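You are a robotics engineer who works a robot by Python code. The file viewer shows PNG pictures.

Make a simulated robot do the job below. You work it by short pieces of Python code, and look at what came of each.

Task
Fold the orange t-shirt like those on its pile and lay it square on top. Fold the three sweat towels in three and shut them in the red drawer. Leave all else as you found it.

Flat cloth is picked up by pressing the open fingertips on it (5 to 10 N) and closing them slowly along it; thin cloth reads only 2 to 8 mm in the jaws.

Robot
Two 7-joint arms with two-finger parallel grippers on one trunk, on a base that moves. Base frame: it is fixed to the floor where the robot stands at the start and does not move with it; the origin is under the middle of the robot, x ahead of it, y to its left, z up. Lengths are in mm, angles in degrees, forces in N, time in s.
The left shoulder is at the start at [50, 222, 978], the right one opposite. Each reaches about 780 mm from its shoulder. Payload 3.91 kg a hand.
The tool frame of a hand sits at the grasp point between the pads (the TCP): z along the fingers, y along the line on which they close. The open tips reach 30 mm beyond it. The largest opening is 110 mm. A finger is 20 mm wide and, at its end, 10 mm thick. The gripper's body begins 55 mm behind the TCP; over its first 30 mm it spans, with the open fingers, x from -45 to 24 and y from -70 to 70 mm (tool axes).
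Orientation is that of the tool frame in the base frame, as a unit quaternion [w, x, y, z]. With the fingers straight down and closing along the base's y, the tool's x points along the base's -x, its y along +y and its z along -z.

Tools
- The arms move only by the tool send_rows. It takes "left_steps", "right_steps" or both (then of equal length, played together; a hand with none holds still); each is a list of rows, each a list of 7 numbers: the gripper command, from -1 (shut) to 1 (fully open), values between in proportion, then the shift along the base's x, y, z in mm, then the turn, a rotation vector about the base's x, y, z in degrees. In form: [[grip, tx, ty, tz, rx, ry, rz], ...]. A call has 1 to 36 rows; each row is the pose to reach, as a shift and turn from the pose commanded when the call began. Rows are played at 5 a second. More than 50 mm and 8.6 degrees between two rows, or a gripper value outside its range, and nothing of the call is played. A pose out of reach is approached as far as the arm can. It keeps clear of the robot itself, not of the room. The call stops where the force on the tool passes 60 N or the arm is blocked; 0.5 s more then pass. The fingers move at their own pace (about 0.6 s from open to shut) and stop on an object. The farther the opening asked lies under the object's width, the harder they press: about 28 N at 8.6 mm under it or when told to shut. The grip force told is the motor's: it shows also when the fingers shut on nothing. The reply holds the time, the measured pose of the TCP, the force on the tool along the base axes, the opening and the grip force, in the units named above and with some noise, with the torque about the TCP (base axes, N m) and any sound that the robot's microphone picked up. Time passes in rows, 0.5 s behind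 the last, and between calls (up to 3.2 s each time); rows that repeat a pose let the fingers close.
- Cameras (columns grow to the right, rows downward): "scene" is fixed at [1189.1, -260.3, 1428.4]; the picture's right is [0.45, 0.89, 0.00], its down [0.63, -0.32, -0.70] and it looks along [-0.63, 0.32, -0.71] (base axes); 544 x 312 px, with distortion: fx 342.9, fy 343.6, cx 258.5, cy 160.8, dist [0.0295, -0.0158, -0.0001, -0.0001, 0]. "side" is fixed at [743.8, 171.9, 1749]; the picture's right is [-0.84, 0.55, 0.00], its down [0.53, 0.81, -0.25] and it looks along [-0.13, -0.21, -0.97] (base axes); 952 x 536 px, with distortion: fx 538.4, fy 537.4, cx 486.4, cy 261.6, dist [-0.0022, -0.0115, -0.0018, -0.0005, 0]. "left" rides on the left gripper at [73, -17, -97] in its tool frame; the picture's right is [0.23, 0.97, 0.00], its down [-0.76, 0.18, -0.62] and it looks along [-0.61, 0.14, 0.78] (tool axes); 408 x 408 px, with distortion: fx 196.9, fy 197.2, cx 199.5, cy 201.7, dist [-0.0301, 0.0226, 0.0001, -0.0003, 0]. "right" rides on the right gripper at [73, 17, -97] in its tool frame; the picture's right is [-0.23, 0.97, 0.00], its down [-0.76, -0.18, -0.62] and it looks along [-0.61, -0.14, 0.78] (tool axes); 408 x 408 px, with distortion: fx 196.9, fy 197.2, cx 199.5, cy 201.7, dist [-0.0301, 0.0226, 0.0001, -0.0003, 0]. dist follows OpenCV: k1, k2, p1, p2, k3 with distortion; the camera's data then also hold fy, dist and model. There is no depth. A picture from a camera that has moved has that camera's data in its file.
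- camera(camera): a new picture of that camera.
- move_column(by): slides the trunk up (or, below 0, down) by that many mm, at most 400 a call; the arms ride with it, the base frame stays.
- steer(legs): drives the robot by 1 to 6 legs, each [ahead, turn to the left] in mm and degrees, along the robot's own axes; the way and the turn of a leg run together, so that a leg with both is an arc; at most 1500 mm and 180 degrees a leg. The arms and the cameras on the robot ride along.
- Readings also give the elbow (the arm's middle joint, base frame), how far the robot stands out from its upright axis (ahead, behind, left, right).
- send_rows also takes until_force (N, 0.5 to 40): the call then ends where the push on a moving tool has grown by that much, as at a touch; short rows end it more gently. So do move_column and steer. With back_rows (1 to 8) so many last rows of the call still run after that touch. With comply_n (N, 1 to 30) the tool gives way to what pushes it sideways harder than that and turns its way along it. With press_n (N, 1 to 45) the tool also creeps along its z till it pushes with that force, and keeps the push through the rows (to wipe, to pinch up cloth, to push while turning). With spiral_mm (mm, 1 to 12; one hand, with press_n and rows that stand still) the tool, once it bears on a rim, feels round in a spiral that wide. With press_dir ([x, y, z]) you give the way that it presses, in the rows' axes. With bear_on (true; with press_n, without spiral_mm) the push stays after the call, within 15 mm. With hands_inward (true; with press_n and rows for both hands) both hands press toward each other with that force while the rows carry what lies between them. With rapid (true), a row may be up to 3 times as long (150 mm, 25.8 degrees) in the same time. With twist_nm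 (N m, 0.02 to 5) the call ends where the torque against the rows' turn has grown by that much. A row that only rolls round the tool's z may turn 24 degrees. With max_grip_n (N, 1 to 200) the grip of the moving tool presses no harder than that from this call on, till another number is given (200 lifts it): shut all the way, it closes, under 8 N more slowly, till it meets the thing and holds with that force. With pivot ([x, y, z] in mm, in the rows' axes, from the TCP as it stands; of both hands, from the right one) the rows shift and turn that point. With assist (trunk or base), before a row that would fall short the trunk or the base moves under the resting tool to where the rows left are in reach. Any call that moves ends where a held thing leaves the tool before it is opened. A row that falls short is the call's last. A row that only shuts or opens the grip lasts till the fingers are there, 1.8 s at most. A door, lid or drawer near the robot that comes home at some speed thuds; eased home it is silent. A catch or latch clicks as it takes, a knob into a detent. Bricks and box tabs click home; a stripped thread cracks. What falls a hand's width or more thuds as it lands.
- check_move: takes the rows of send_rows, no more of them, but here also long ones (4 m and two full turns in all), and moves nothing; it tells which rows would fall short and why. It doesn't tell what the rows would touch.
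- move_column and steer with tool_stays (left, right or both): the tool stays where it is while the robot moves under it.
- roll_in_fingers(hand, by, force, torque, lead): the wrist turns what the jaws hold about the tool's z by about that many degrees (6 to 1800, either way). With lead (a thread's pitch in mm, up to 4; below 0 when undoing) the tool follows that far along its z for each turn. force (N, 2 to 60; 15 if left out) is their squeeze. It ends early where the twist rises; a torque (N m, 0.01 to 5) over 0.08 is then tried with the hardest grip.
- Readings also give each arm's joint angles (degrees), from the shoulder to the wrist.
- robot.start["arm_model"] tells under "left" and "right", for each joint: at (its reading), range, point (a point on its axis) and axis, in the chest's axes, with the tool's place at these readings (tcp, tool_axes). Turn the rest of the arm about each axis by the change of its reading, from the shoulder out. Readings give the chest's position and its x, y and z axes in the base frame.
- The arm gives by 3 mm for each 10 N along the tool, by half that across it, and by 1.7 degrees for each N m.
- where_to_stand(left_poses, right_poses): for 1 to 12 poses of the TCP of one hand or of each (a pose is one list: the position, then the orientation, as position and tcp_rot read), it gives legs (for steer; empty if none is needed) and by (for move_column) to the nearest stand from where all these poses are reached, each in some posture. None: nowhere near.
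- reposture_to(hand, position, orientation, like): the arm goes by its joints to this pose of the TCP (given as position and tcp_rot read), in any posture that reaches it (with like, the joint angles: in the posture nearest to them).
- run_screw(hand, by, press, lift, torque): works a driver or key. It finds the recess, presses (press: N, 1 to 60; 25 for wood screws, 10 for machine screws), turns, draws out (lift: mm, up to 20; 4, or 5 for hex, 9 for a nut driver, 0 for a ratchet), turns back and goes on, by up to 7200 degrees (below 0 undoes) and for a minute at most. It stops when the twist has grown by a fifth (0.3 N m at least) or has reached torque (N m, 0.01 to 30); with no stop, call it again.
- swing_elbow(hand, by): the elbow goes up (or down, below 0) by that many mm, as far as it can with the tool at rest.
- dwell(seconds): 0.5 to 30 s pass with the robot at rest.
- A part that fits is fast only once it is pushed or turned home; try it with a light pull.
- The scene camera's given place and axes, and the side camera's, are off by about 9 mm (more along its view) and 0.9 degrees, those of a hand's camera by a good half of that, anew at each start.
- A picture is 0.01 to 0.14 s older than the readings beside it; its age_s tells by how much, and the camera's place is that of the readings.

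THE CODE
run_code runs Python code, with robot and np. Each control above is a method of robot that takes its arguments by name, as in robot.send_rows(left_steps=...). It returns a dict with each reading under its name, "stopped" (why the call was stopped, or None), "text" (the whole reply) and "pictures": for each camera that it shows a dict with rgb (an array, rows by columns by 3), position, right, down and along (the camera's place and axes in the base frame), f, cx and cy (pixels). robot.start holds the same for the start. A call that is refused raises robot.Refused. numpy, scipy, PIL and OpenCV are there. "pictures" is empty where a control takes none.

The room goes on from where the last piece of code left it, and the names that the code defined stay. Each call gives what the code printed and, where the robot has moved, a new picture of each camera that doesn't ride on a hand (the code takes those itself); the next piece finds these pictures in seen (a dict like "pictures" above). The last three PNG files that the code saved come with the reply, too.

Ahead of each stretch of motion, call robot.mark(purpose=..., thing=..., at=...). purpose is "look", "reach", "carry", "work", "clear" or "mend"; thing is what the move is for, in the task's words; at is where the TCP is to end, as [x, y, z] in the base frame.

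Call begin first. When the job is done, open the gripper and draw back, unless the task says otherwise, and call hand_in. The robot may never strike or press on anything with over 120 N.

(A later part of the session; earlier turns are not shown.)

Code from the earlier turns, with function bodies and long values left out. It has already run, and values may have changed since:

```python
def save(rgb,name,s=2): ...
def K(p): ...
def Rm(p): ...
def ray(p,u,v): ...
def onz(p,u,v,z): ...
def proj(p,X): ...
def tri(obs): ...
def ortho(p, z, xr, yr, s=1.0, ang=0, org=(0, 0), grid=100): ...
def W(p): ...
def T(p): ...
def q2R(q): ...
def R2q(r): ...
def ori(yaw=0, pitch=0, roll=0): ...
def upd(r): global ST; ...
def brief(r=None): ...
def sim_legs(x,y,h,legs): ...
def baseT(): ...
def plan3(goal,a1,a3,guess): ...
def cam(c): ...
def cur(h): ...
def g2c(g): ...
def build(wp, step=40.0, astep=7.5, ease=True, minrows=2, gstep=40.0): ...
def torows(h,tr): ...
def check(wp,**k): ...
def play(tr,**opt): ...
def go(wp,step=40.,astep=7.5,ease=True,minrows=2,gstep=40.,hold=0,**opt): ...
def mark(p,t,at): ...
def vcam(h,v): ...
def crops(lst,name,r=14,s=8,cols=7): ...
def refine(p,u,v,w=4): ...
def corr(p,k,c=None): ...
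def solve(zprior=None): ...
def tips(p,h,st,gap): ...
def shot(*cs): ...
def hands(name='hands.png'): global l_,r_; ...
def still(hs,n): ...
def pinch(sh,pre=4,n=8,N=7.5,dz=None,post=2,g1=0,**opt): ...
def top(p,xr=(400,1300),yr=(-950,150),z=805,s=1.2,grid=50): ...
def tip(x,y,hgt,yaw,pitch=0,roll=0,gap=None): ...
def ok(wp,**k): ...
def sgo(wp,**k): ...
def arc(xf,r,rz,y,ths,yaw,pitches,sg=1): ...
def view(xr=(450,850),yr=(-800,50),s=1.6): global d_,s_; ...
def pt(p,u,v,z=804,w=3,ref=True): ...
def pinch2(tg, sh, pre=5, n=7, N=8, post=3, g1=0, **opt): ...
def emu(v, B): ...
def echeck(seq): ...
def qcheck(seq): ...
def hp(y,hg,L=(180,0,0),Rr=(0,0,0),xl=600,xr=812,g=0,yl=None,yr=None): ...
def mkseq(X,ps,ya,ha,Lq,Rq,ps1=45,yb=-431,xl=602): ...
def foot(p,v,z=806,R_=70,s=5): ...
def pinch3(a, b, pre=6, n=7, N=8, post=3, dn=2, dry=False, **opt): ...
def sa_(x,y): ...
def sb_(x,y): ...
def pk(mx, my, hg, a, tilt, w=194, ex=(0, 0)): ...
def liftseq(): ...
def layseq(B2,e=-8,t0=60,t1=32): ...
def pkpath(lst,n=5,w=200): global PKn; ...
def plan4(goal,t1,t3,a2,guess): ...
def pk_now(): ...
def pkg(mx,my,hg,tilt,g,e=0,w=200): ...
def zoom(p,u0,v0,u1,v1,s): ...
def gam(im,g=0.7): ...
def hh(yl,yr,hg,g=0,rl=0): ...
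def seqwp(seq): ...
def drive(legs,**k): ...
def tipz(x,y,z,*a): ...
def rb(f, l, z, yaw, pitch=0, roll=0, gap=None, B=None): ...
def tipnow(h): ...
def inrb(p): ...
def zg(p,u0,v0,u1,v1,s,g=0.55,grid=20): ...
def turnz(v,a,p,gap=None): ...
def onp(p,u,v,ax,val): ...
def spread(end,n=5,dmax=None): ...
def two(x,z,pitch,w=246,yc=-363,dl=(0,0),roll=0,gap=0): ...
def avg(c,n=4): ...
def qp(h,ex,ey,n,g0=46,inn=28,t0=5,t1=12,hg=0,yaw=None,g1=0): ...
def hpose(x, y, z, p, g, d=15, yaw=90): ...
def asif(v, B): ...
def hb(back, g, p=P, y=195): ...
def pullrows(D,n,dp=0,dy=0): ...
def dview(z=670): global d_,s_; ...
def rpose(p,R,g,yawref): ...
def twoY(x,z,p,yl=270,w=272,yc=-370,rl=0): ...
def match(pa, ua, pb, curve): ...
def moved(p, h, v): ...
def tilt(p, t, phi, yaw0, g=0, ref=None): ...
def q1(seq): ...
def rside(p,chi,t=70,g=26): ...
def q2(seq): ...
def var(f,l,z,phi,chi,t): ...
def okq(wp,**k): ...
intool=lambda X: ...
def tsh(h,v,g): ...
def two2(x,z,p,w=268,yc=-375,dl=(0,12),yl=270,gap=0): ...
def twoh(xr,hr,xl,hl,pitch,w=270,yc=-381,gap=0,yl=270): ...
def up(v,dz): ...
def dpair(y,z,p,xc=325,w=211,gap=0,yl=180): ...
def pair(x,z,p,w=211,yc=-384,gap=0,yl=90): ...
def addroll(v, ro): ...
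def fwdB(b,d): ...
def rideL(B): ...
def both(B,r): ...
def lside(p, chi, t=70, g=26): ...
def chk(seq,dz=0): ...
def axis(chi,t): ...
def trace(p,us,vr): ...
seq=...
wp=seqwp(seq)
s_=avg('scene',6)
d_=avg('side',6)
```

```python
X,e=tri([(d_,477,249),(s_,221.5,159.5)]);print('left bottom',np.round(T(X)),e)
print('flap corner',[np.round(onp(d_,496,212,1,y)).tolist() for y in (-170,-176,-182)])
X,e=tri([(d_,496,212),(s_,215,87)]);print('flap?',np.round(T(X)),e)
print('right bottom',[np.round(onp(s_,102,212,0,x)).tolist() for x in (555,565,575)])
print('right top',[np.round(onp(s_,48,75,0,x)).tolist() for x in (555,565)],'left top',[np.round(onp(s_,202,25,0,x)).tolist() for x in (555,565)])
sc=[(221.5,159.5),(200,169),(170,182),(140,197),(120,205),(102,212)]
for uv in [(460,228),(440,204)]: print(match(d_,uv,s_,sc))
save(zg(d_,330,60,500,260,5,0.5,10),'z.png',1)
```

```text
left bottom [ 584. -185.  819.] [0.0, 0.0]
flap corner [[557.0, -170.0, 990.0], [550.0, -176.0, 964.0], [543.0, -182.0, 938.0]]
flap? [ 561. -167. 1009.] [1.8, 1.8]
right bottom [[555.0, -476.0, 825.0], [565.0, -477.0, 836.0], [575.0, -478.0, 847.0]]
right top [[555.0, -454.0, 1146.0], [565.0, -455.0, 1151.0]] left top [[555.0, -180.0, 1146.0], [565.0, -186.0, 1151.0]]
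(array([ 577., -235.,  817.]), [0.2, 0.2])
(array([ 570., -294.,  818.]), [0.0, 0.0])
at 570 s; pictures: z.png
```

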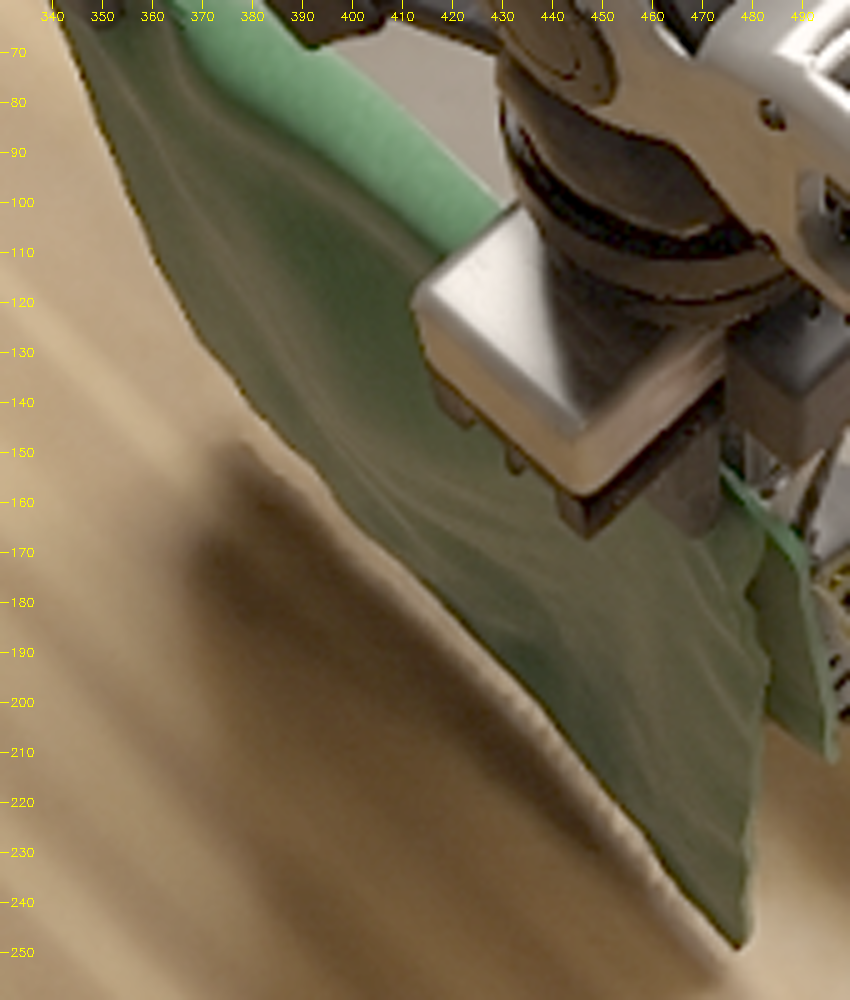

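```python
seq=[twoh(x,h_-23,x,h_,p,221,-320,yl=90) for x,h_,p in [(565,315,0),(585,288,0),(645,236,1),(708,182,3),(730,162,4)]]
wp=seqwp(seq)
mark('mend','green sweat towel',seq[-1]['left'])
r=sgo(wp,step=24)
view(xr=(450,900),yr=(-640,-40),s=1.6)
```

```text
12 rows: every row is in reach
t=572.4 stopped=None
 left: T=[ 728.  -209.6  993.6] F=[-1.2  0.7 -2. ] gap=6.5 gf=4.4 q=[104, 29, -108, 102, -84, 76, -18] elb=[ 604.   50. 1244.]
 right: T=[ 727.8 -430.6  970.8] F=[-0.4 -0.2  0.9] gap=6.5 gf=19.4 q=[102, 35, -110, 104, -87, 74, -24] elb=[ 581. -676. 1230.]
 base T=[ 284.1 -295.6] hd=-0.6 chest z=1183.8 out=[500.0, 290.0, 410.0, 440.0]
at 573 s; pictures: scene, side, hands.png, top.png
```

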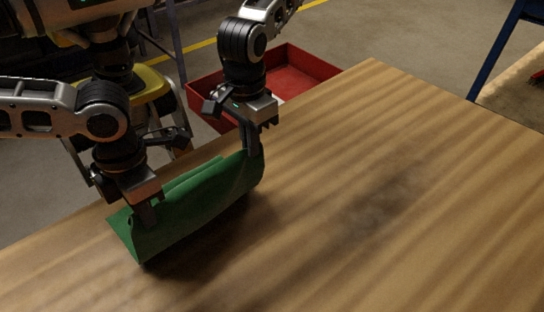

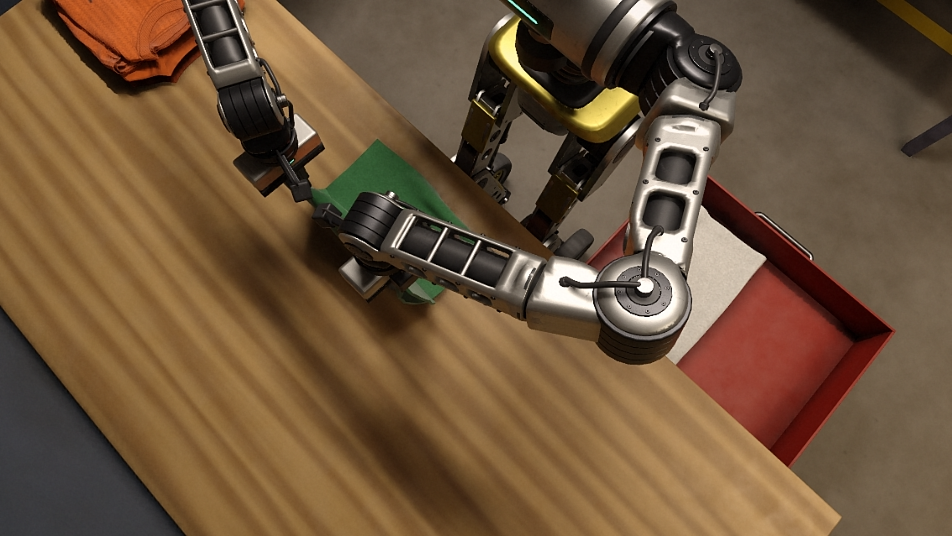

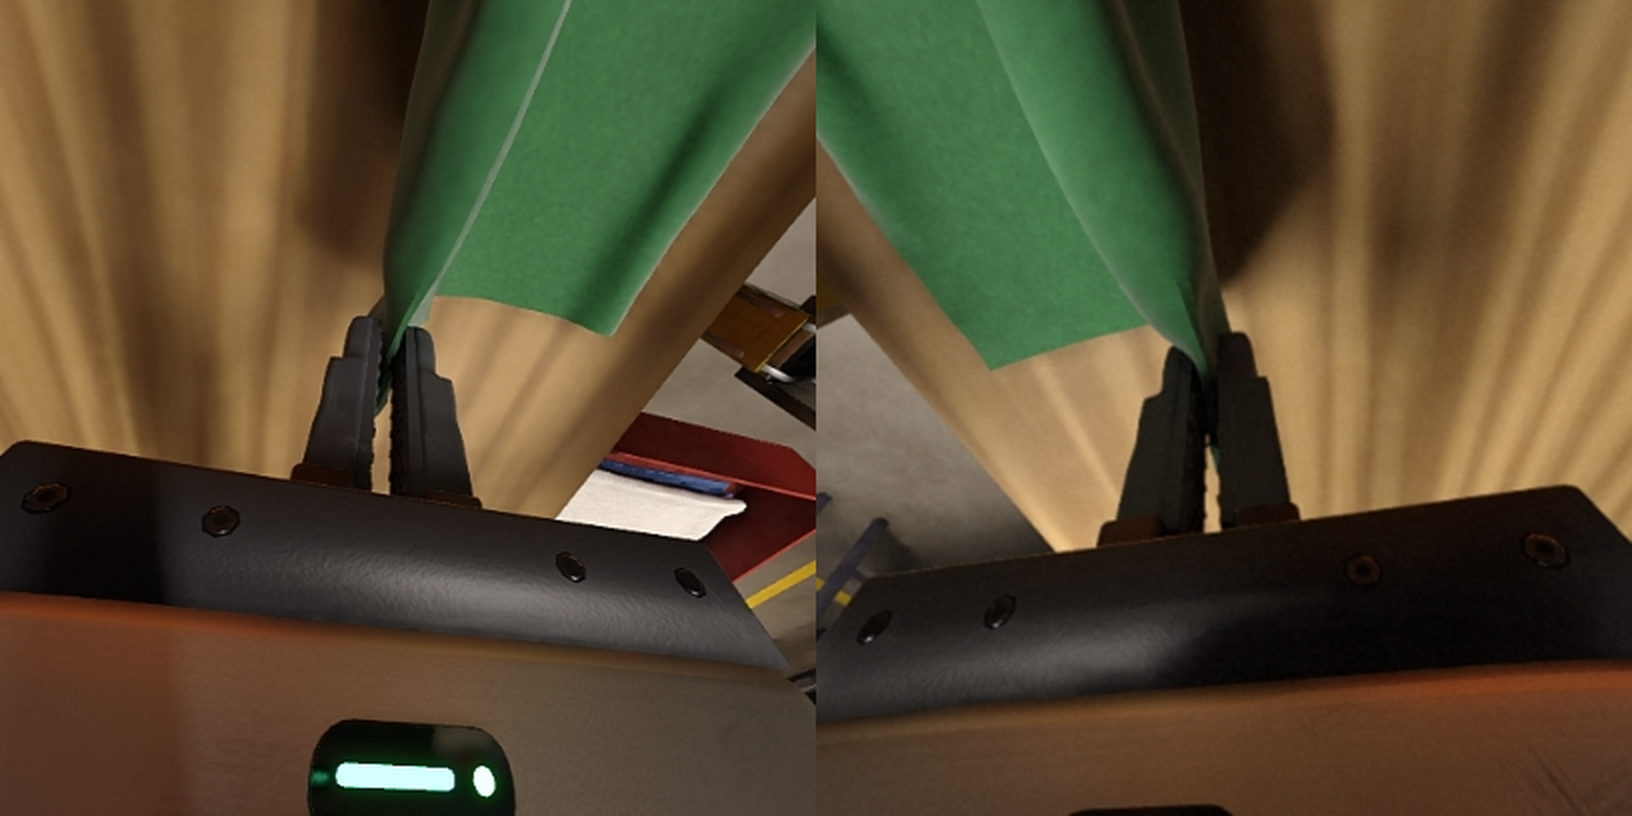

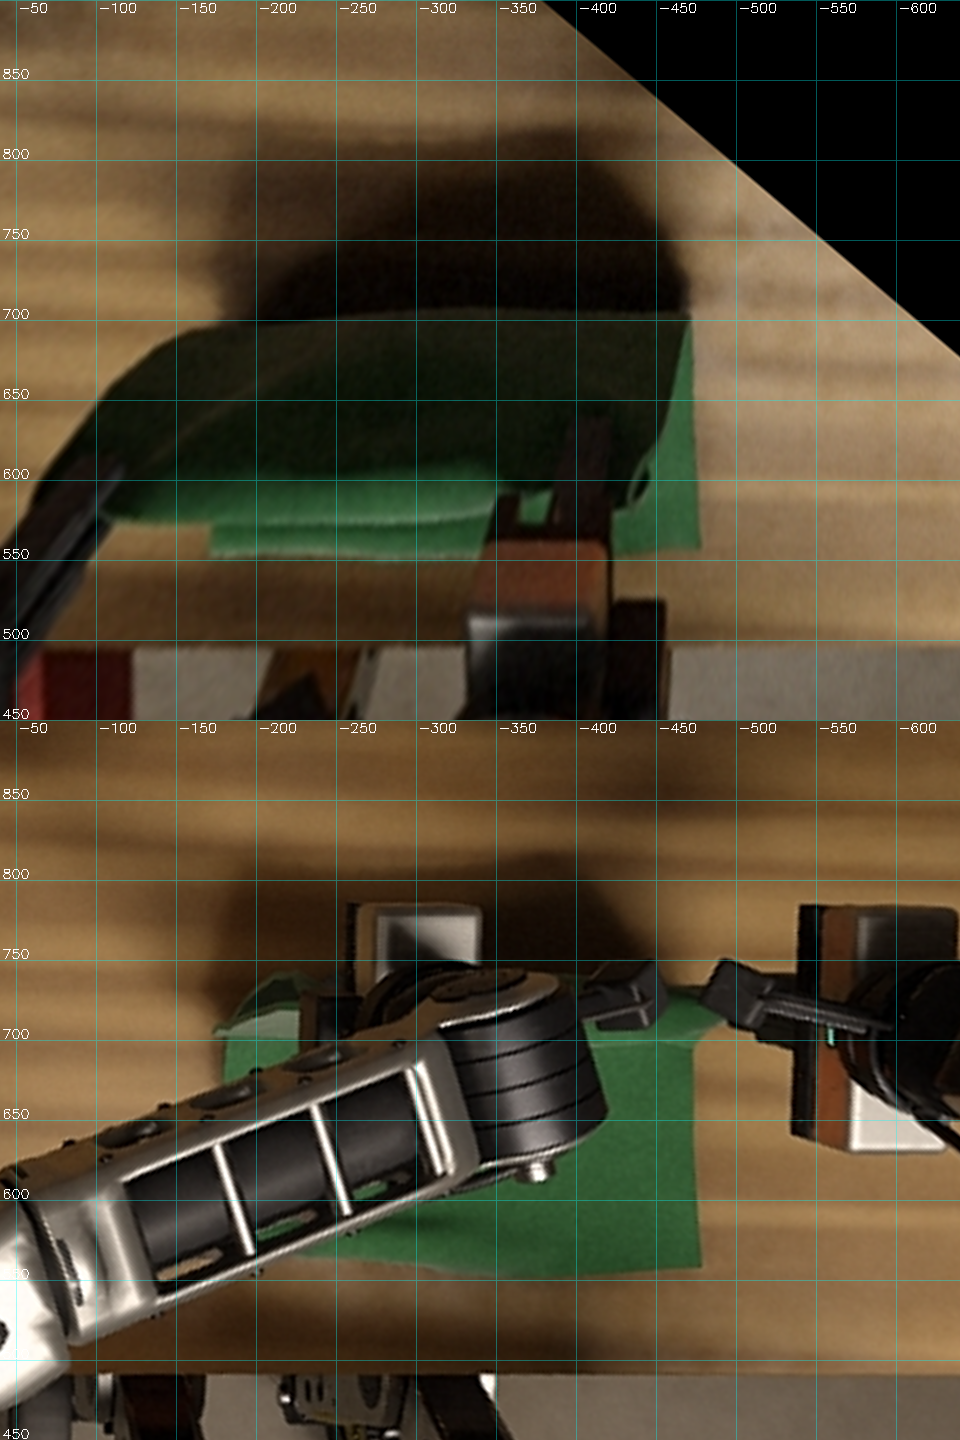

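```python
seq=[twoh(x,h_-23,x,h_,p,221,-320,yl=90) for x,h_,p in [(748,195,8),(790,215,12)]]
wp=seqwp(seq)
mark('mend','green sweat towel',seq[-1]['left'])
r=sgo(wp,step=20)
view(xr=(450,900),yr=(-640,-40),s=1.6)
```

```text
6 rows: every row is in reach
t=574.6 stopped=None
 left: T=[ 783.8 -210.3 1046.7] F=[-0.6  0.  -2.3] gap=6.6 gf=4.6 q=[109, 26, -106, 93, -85, 77, -24] elb=[ 603.   39. 1267.]
 right: T=[ 783.9 -430.1 1023.8] F=[-0.7 -0.3 -1.7] gap=6.5 gf=19.6 q=[107, 33, -108, 96, -88, 74, -28] elb=[ 583. -665. 1254.]
 base T=[ 284.1 -295.6] hd=-0.6 chest z=1184.4 out=[540.0, 290.0, 400.0, 440.0]
at 575 s; pictures: scene, side, hands.png, top.png
```

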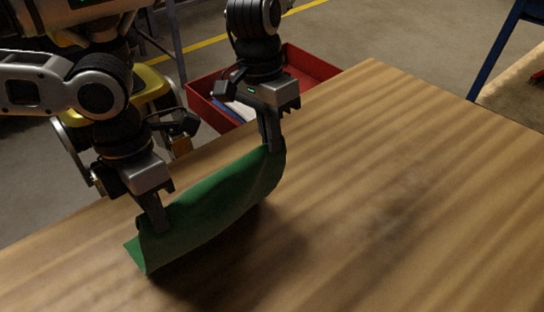

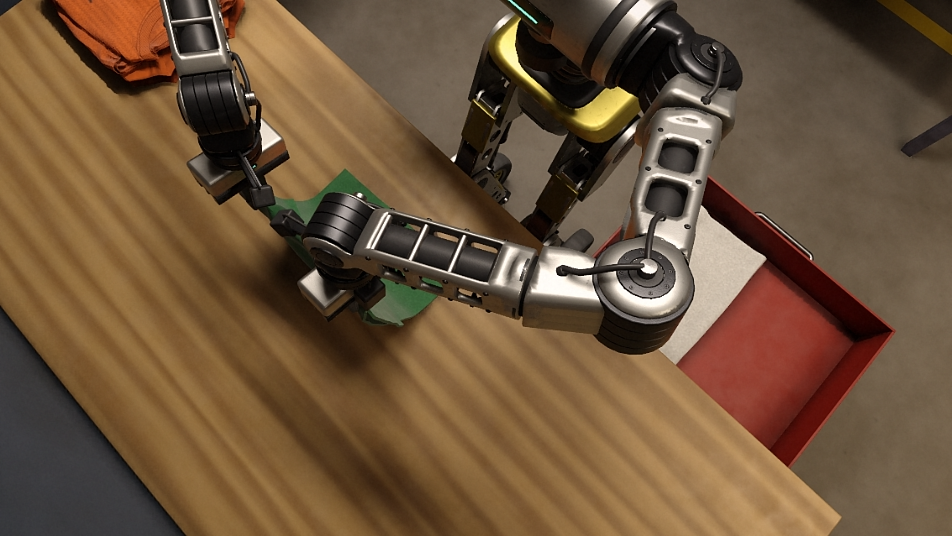

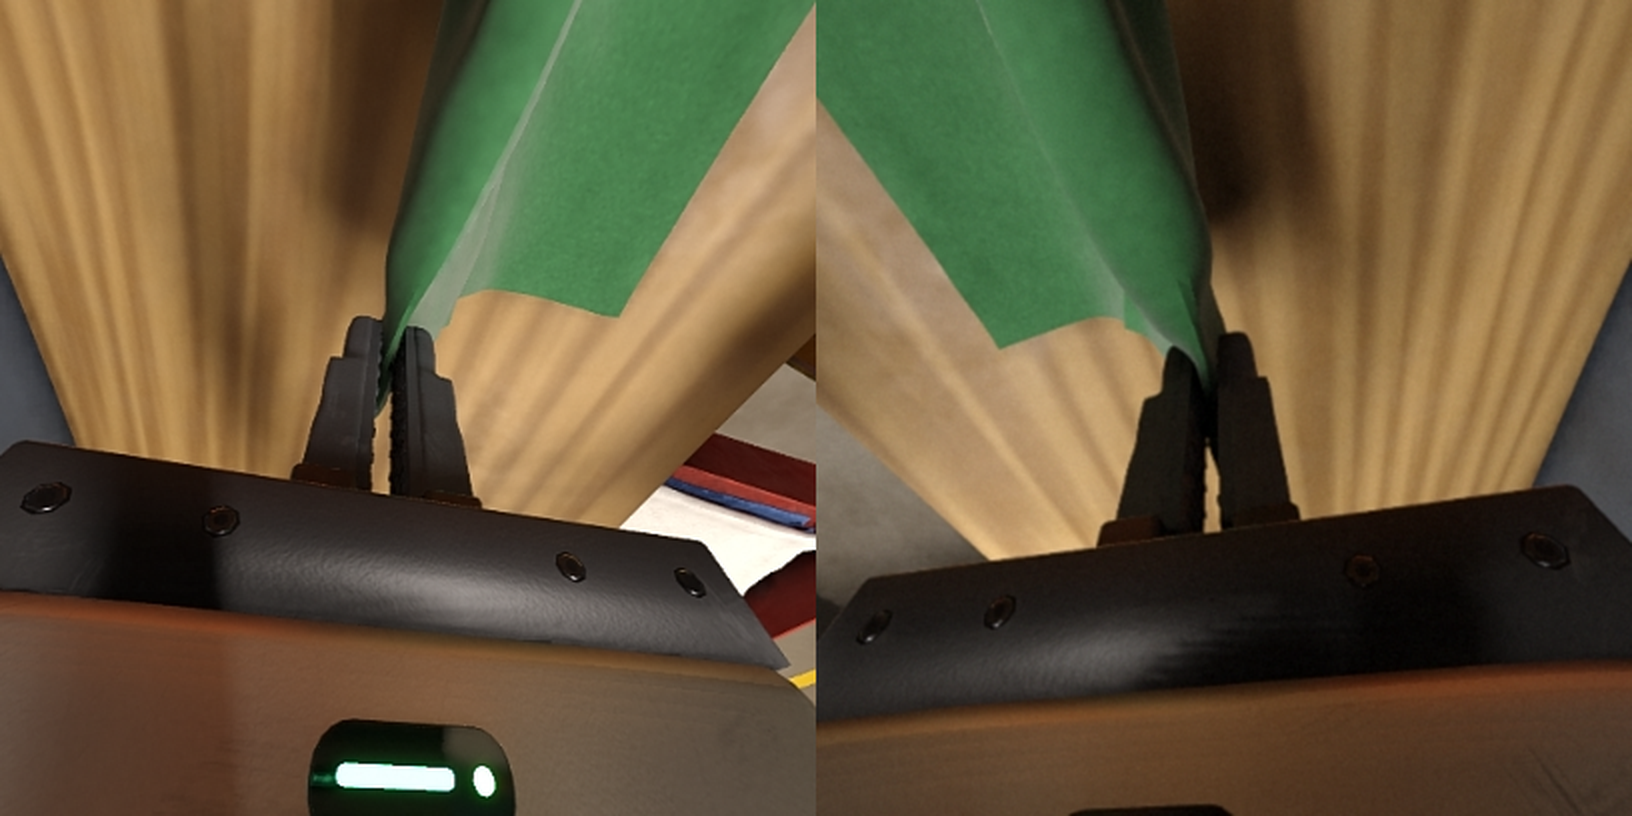

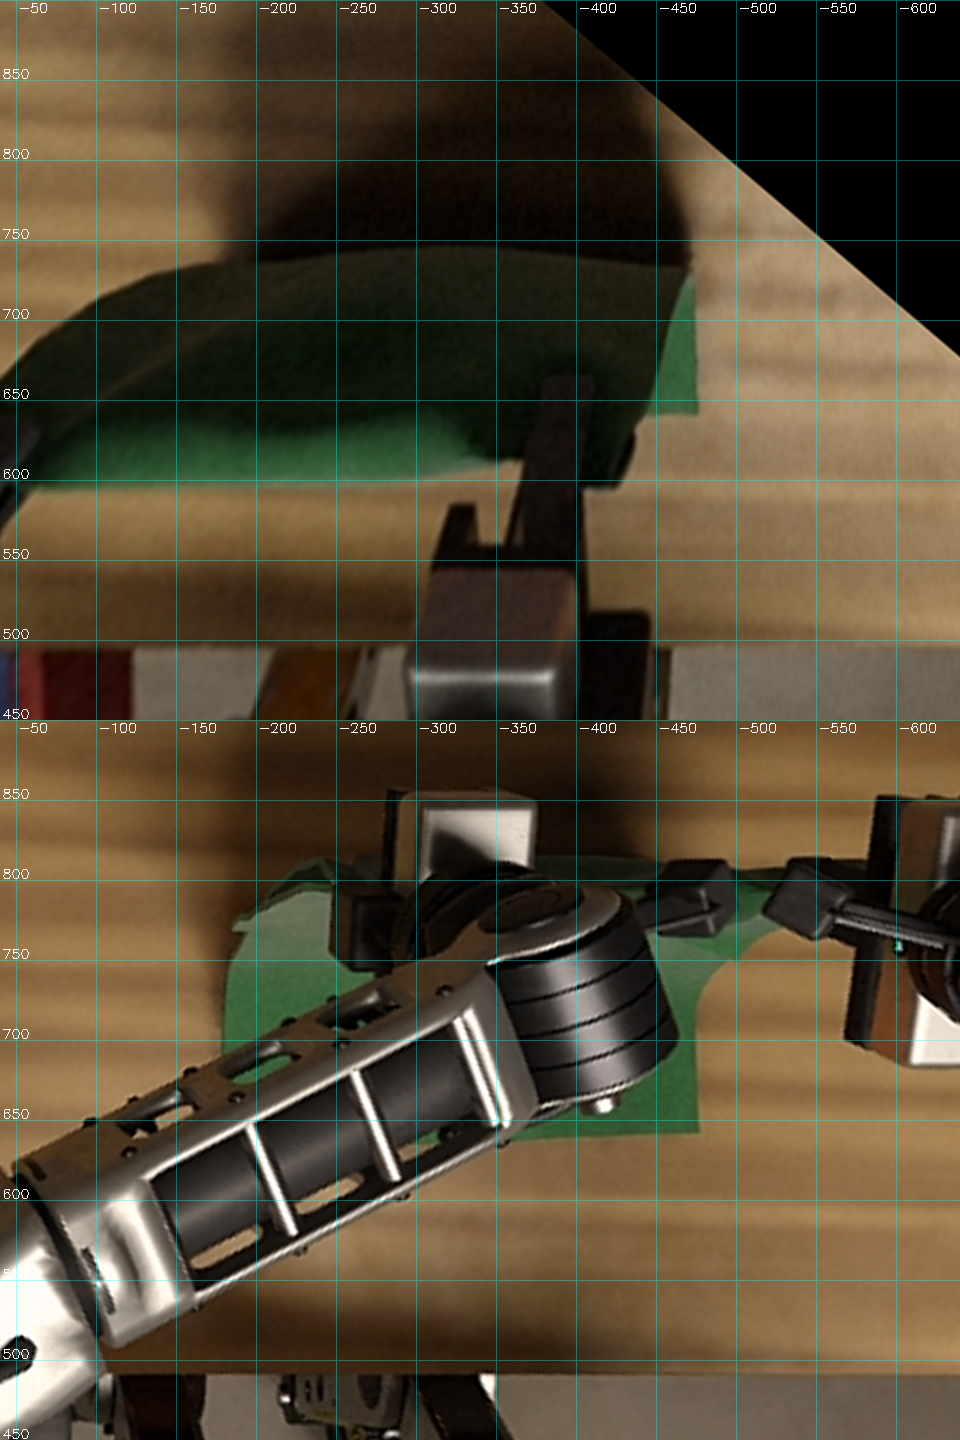

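```python
la=avg('left',3);ra=avg('right',3);d_=avg('side',3)
print('N left',np.round(onp(la,310.5,158,2,805)),[np.round(onp(la,u,v,2,805)).tolist() for u,v in [(335,113),(370,59),(400,12)]])
print('N right',np.round(onp(ra,92.5,174.5,2,805)),[np.round(onp(ra,u,v,2,805)).tolist() for u,v in [(60,130),(30,92),(3,56)]])
X,e=tri([(la,224,162),(d_,402,324)]);print('flap left',np.round(T(X)),e)
X,e=tri([(ra,154.5,164),(d_,303,203)]);print('flap right',np.round(T(X)),e)
save(np.hstack([zg(d_,350,280,440,340,8,0.5,10),zg(d_,260,170,350,230,8,0.5,10)]),'z.png',1)
```

```text
N left [ 628. -181.  805.] [[634.0, -253.0, 805.0], [633.0, -317.0, 805.0], [635.0, -357.0, 805.0]]
N right [ 642. -475.  805.] [[638.0, -402.0, 805.0], [634.0, -354.0, 805.0], [633.0, -319.0, 805.0]]
flap left [ 768. -168.  895.] [1.0, 1.0]
flap right [ 740. -497.  781.] [4.7, 4.7]
at 575 s; pictures: z.png
```

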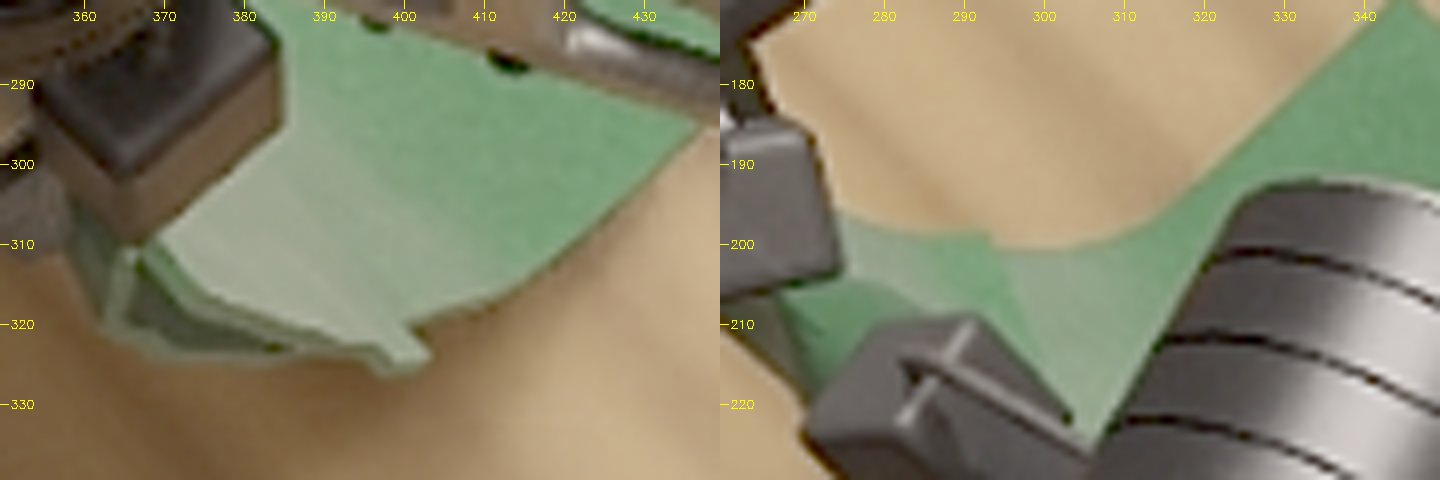

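```python
X,e=tri([(ra,154.5,164),(d_,292,198.5)]);print('flap right',np.round(T(X)),e)
seq=[twoh(xr,hr,xl,hl,p,221,-321,yl=90) for xr,hr,xl,hl,p in [(799,152,799,175,8),(794,120,792,143,6),(766,104,758,124,7),(724,72,706,86,10),(694,36,667,41,12),(684,19,654,17,14)]]
wp=seqwp(seq)
mark('work','green sweat towel',seq[-1]['left'])
r=sgo(wp,step=24)
view(xr=(550,900),yr=(-620,-40),s=1.7)
```

```text
flap right [ 752. -452.  895.] [0.3, 0.3]
13 rows: every row is in reach
t=578.2 stopped=None
 left: T=[ 646.7 -210.8  848.4] F=[ 0.7 -0.5 -1.1] gap=6.6 gf=5.2 q=[90, 26, -123, 119, -123, 64, 15] elb=[ 615.   42. 1174.]
 right: T=[ 676.8 -431.8  850.3] F=[-0.1  0.9  1.3] gap=6.5 gf=19.8 q=[90, 36, -121, 116, -121, 61, 0] elb=[ 581. -683. 1172.]
 base T=[ 284.1 -295.6] hd=-0.6 chest z=1183.1 out=[430.0, 290.0, 410.0, 450.0]
at 578 s; pictures: scene, side, hands.png, top.png
```

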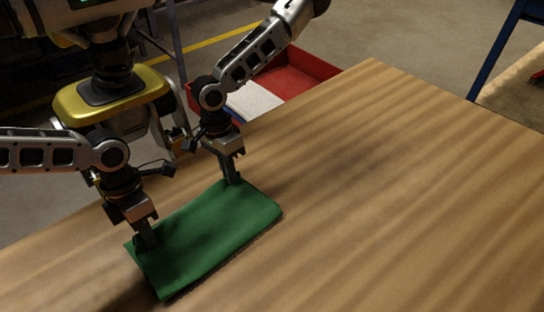

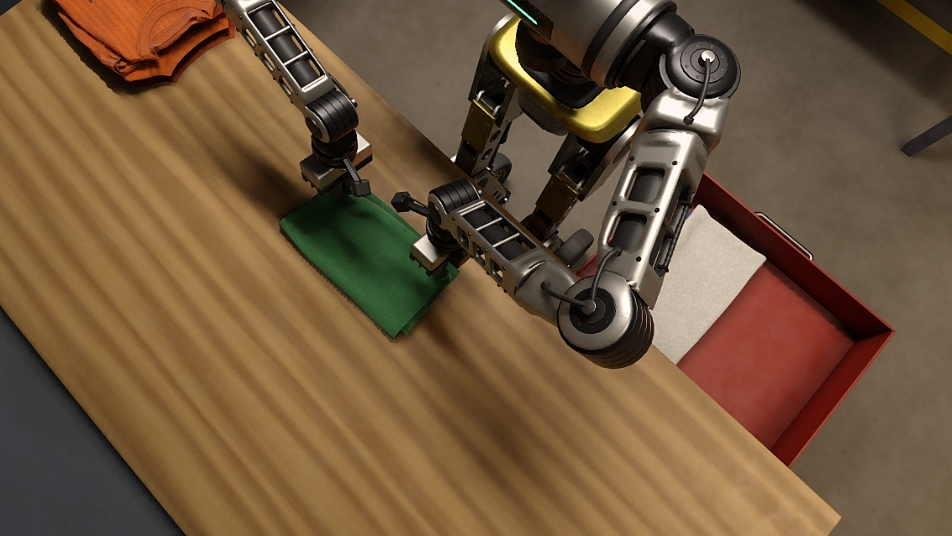

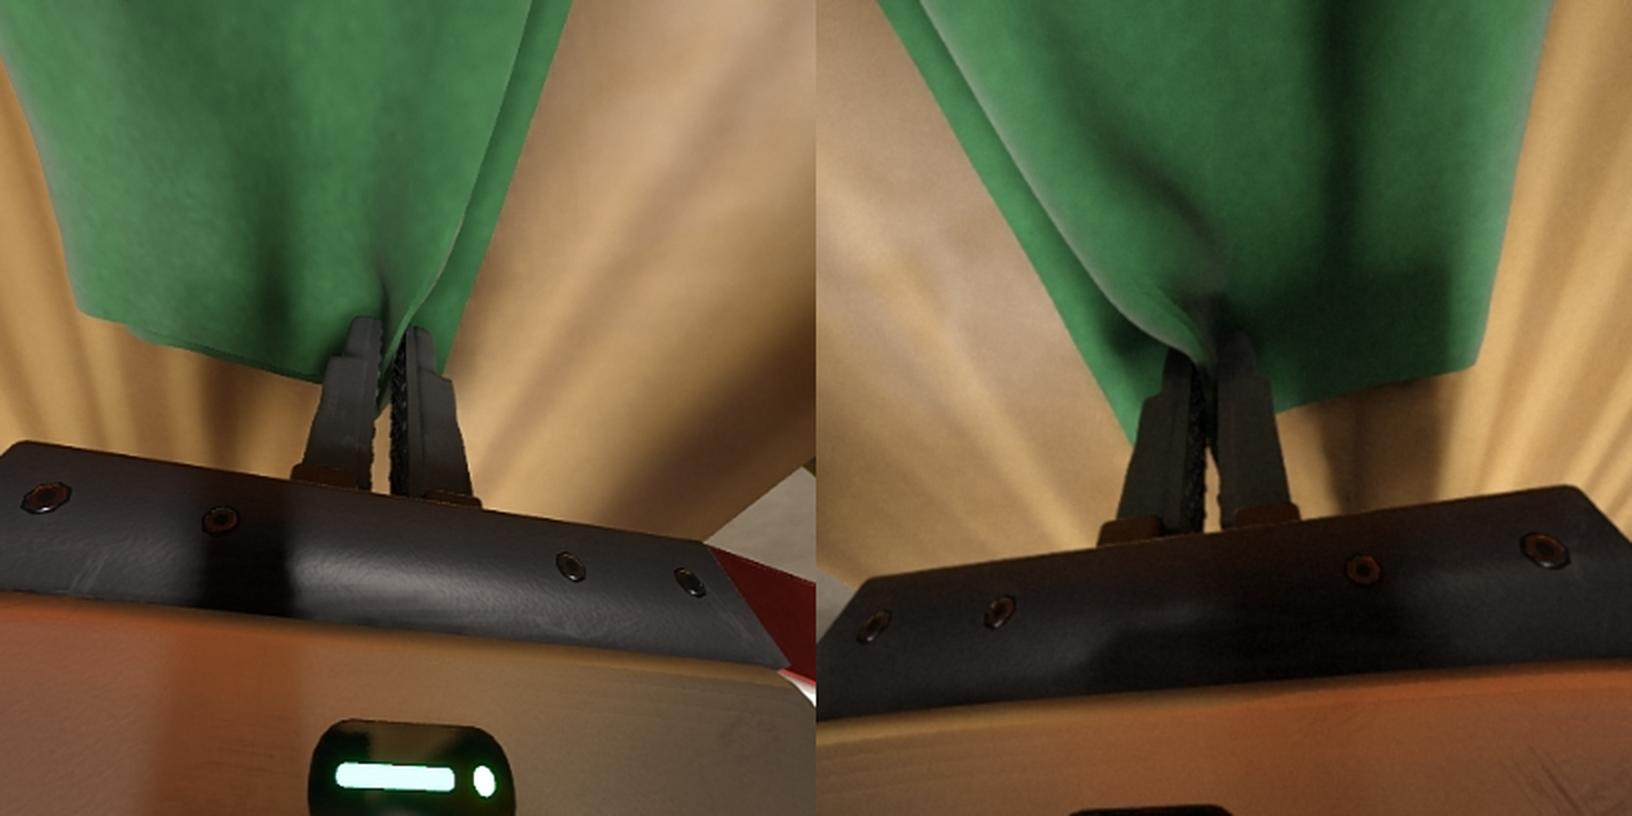

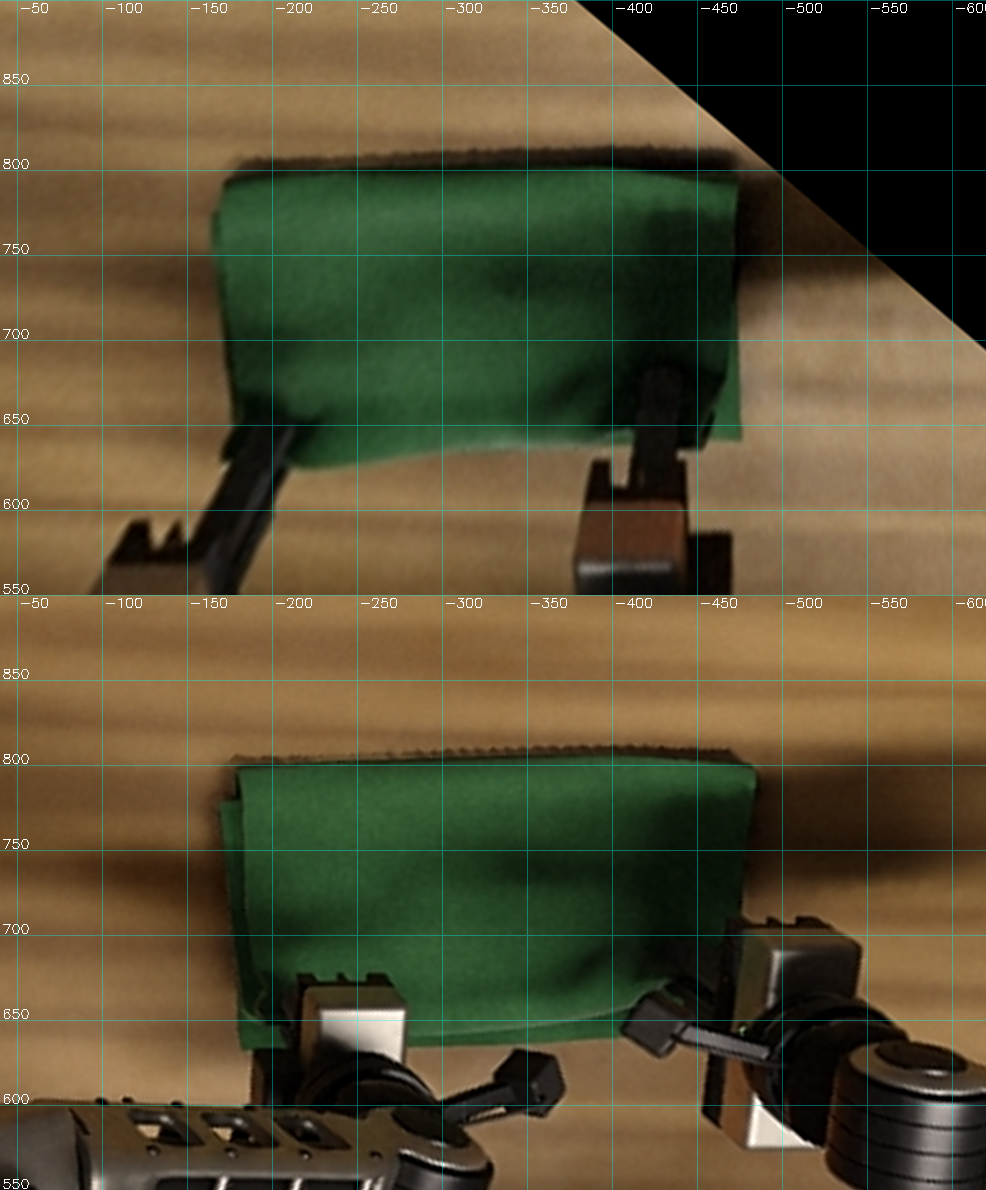

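```python
seq=[twoh(681,20,653,18,13,221,-321,26,90),twoh(672,27,654,25,10,221,-322,50,90),twoh(662,38,655,36,8,218,-324,52,90)]
wp=seqwp(seq)
mark('clear','green sweat towel',seq[-1]['left'])
r=sgo(wp,step=10,gstep=20,max_grip_n=200)
view(xr=(550,900),yr=(-620,-40),s=1.7)
```

```text
6 rows: every row is in reach
t=579.9 stopped=None
 left: T=[ 650.7 -213.6  867.8] F=[ 1.  -1.  -2.6] gap=50.6 gf=0.0 q=[93, 27, -120, 117, -110, 64, 6] elb=[ 614.   43. 1187.]
 right: T=[ 658.2 -432.9  869.7] F=[-0.6  1.1  0. ] gap=50.2 gf=0.0 q=[94, 37, -120, 118, -110, 64, -3] elb=[ 580. -684. 1188.]
 base T=[ 284.1 -295.6] hd=-0.6 chest z=1181.9 out=[420.0, 290.0, 410.0, 460.0]
at 580 s; pictures: scene, side, hands.png, top.png
```

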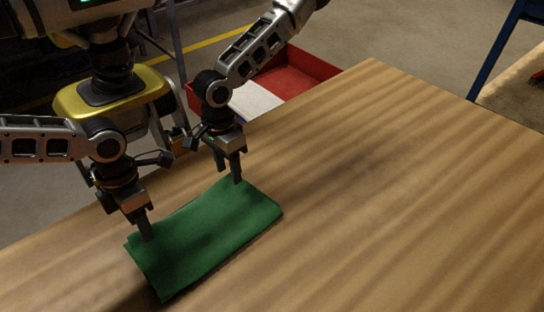

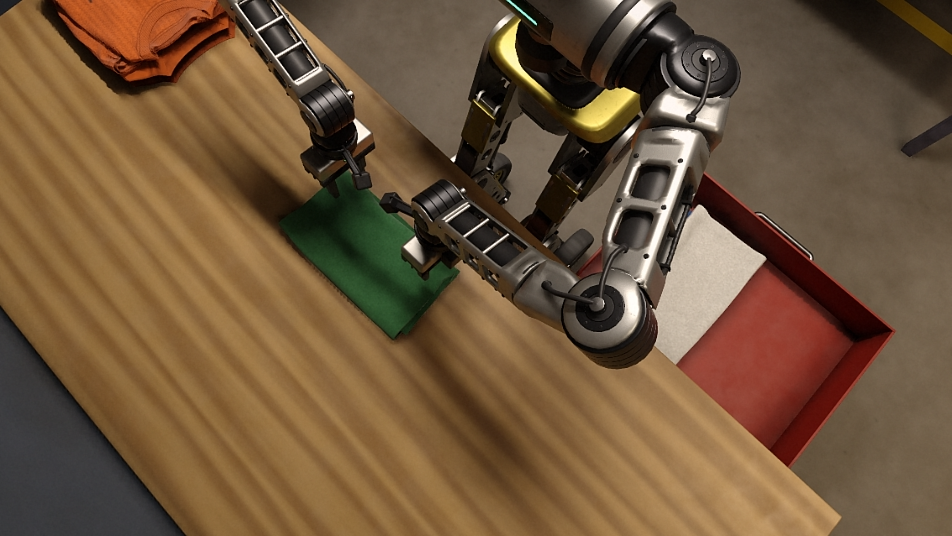

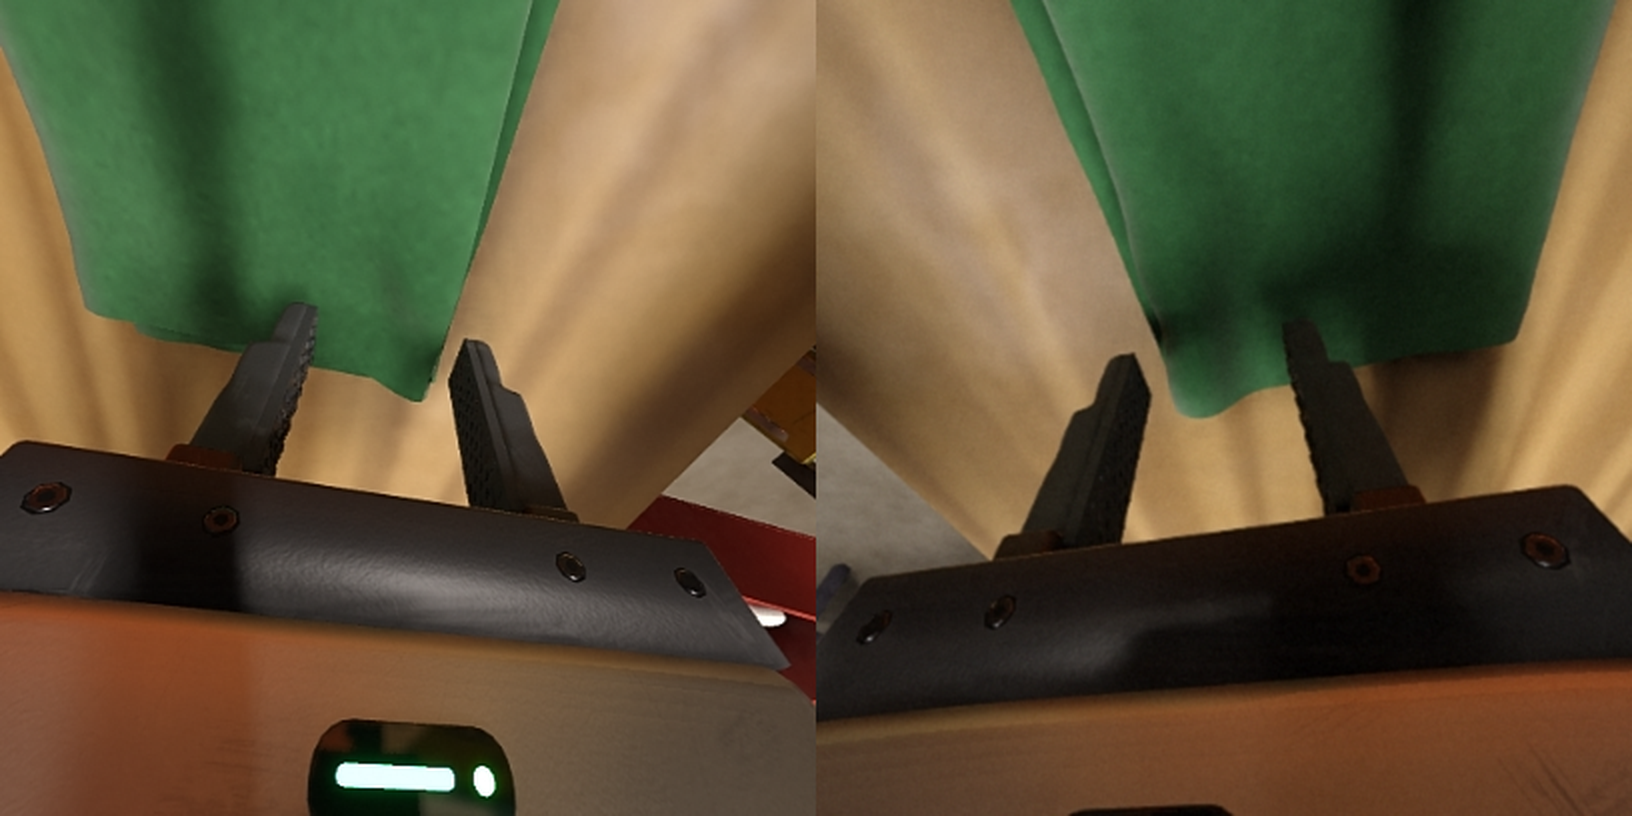

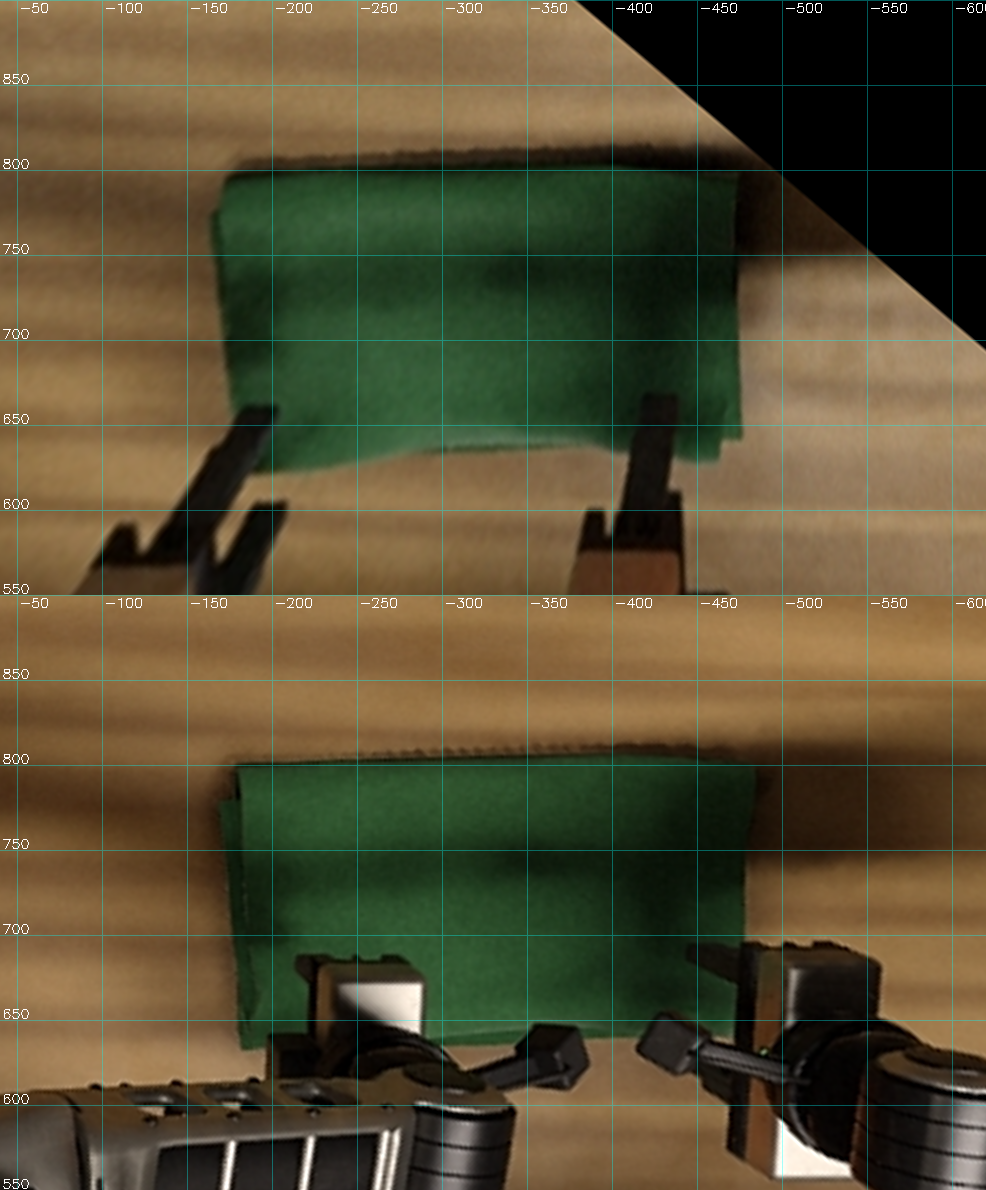

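```python
L=qp('left',634,-222,180,g0=52,inn=40,t0=7,t1=14,yaw=90);R_=qp('right',640,-431,180,g0=52,inn=40,t0=7,t1=14)
mark('reach','green sweat towel',L[2])
r=pinch3({'left':L[1],'right':R_[1]},{'left':L[2],'right':R_[2]},pre=6,n=8,N=8,post=4,dn=3)
print([l for l in r['text'].split('\n') if 'reach' in l])
hands();d_,s_=avg('side',3),avg('scene',4)
save(np.hstack([zg(s_,110,160,300,310,4,0.5,20),zg(d_,370,230,490,350,5,0.5,20)]),'z.png',1)
```

```text
t=583.8 stopped=None
 left: T=[ 663.6 -225.1  839.1] F=[-1.1 -0.6  7.4] gap=8.2 gf=26.1 q=[88, 24, -121, 113, -121, 63, 12] elb=[ 620.   28. 1164.]
 right: T=[ 668.4 -430.1  837.3] F=[-4.8  1.3  7.6] gap=8.9 gf=25.7 q=[88, 35, -122, 117, -124, 61, 3] elb=[ 583. -679. 1163.]
 base T=[ 284.1 -295.6] hd=-0.6 chest z=1181.9 out=[420.0, 290.0, 390.0, 450.0]
[]
at 584 s; pictures: scene, side, hands.png, z.png
```

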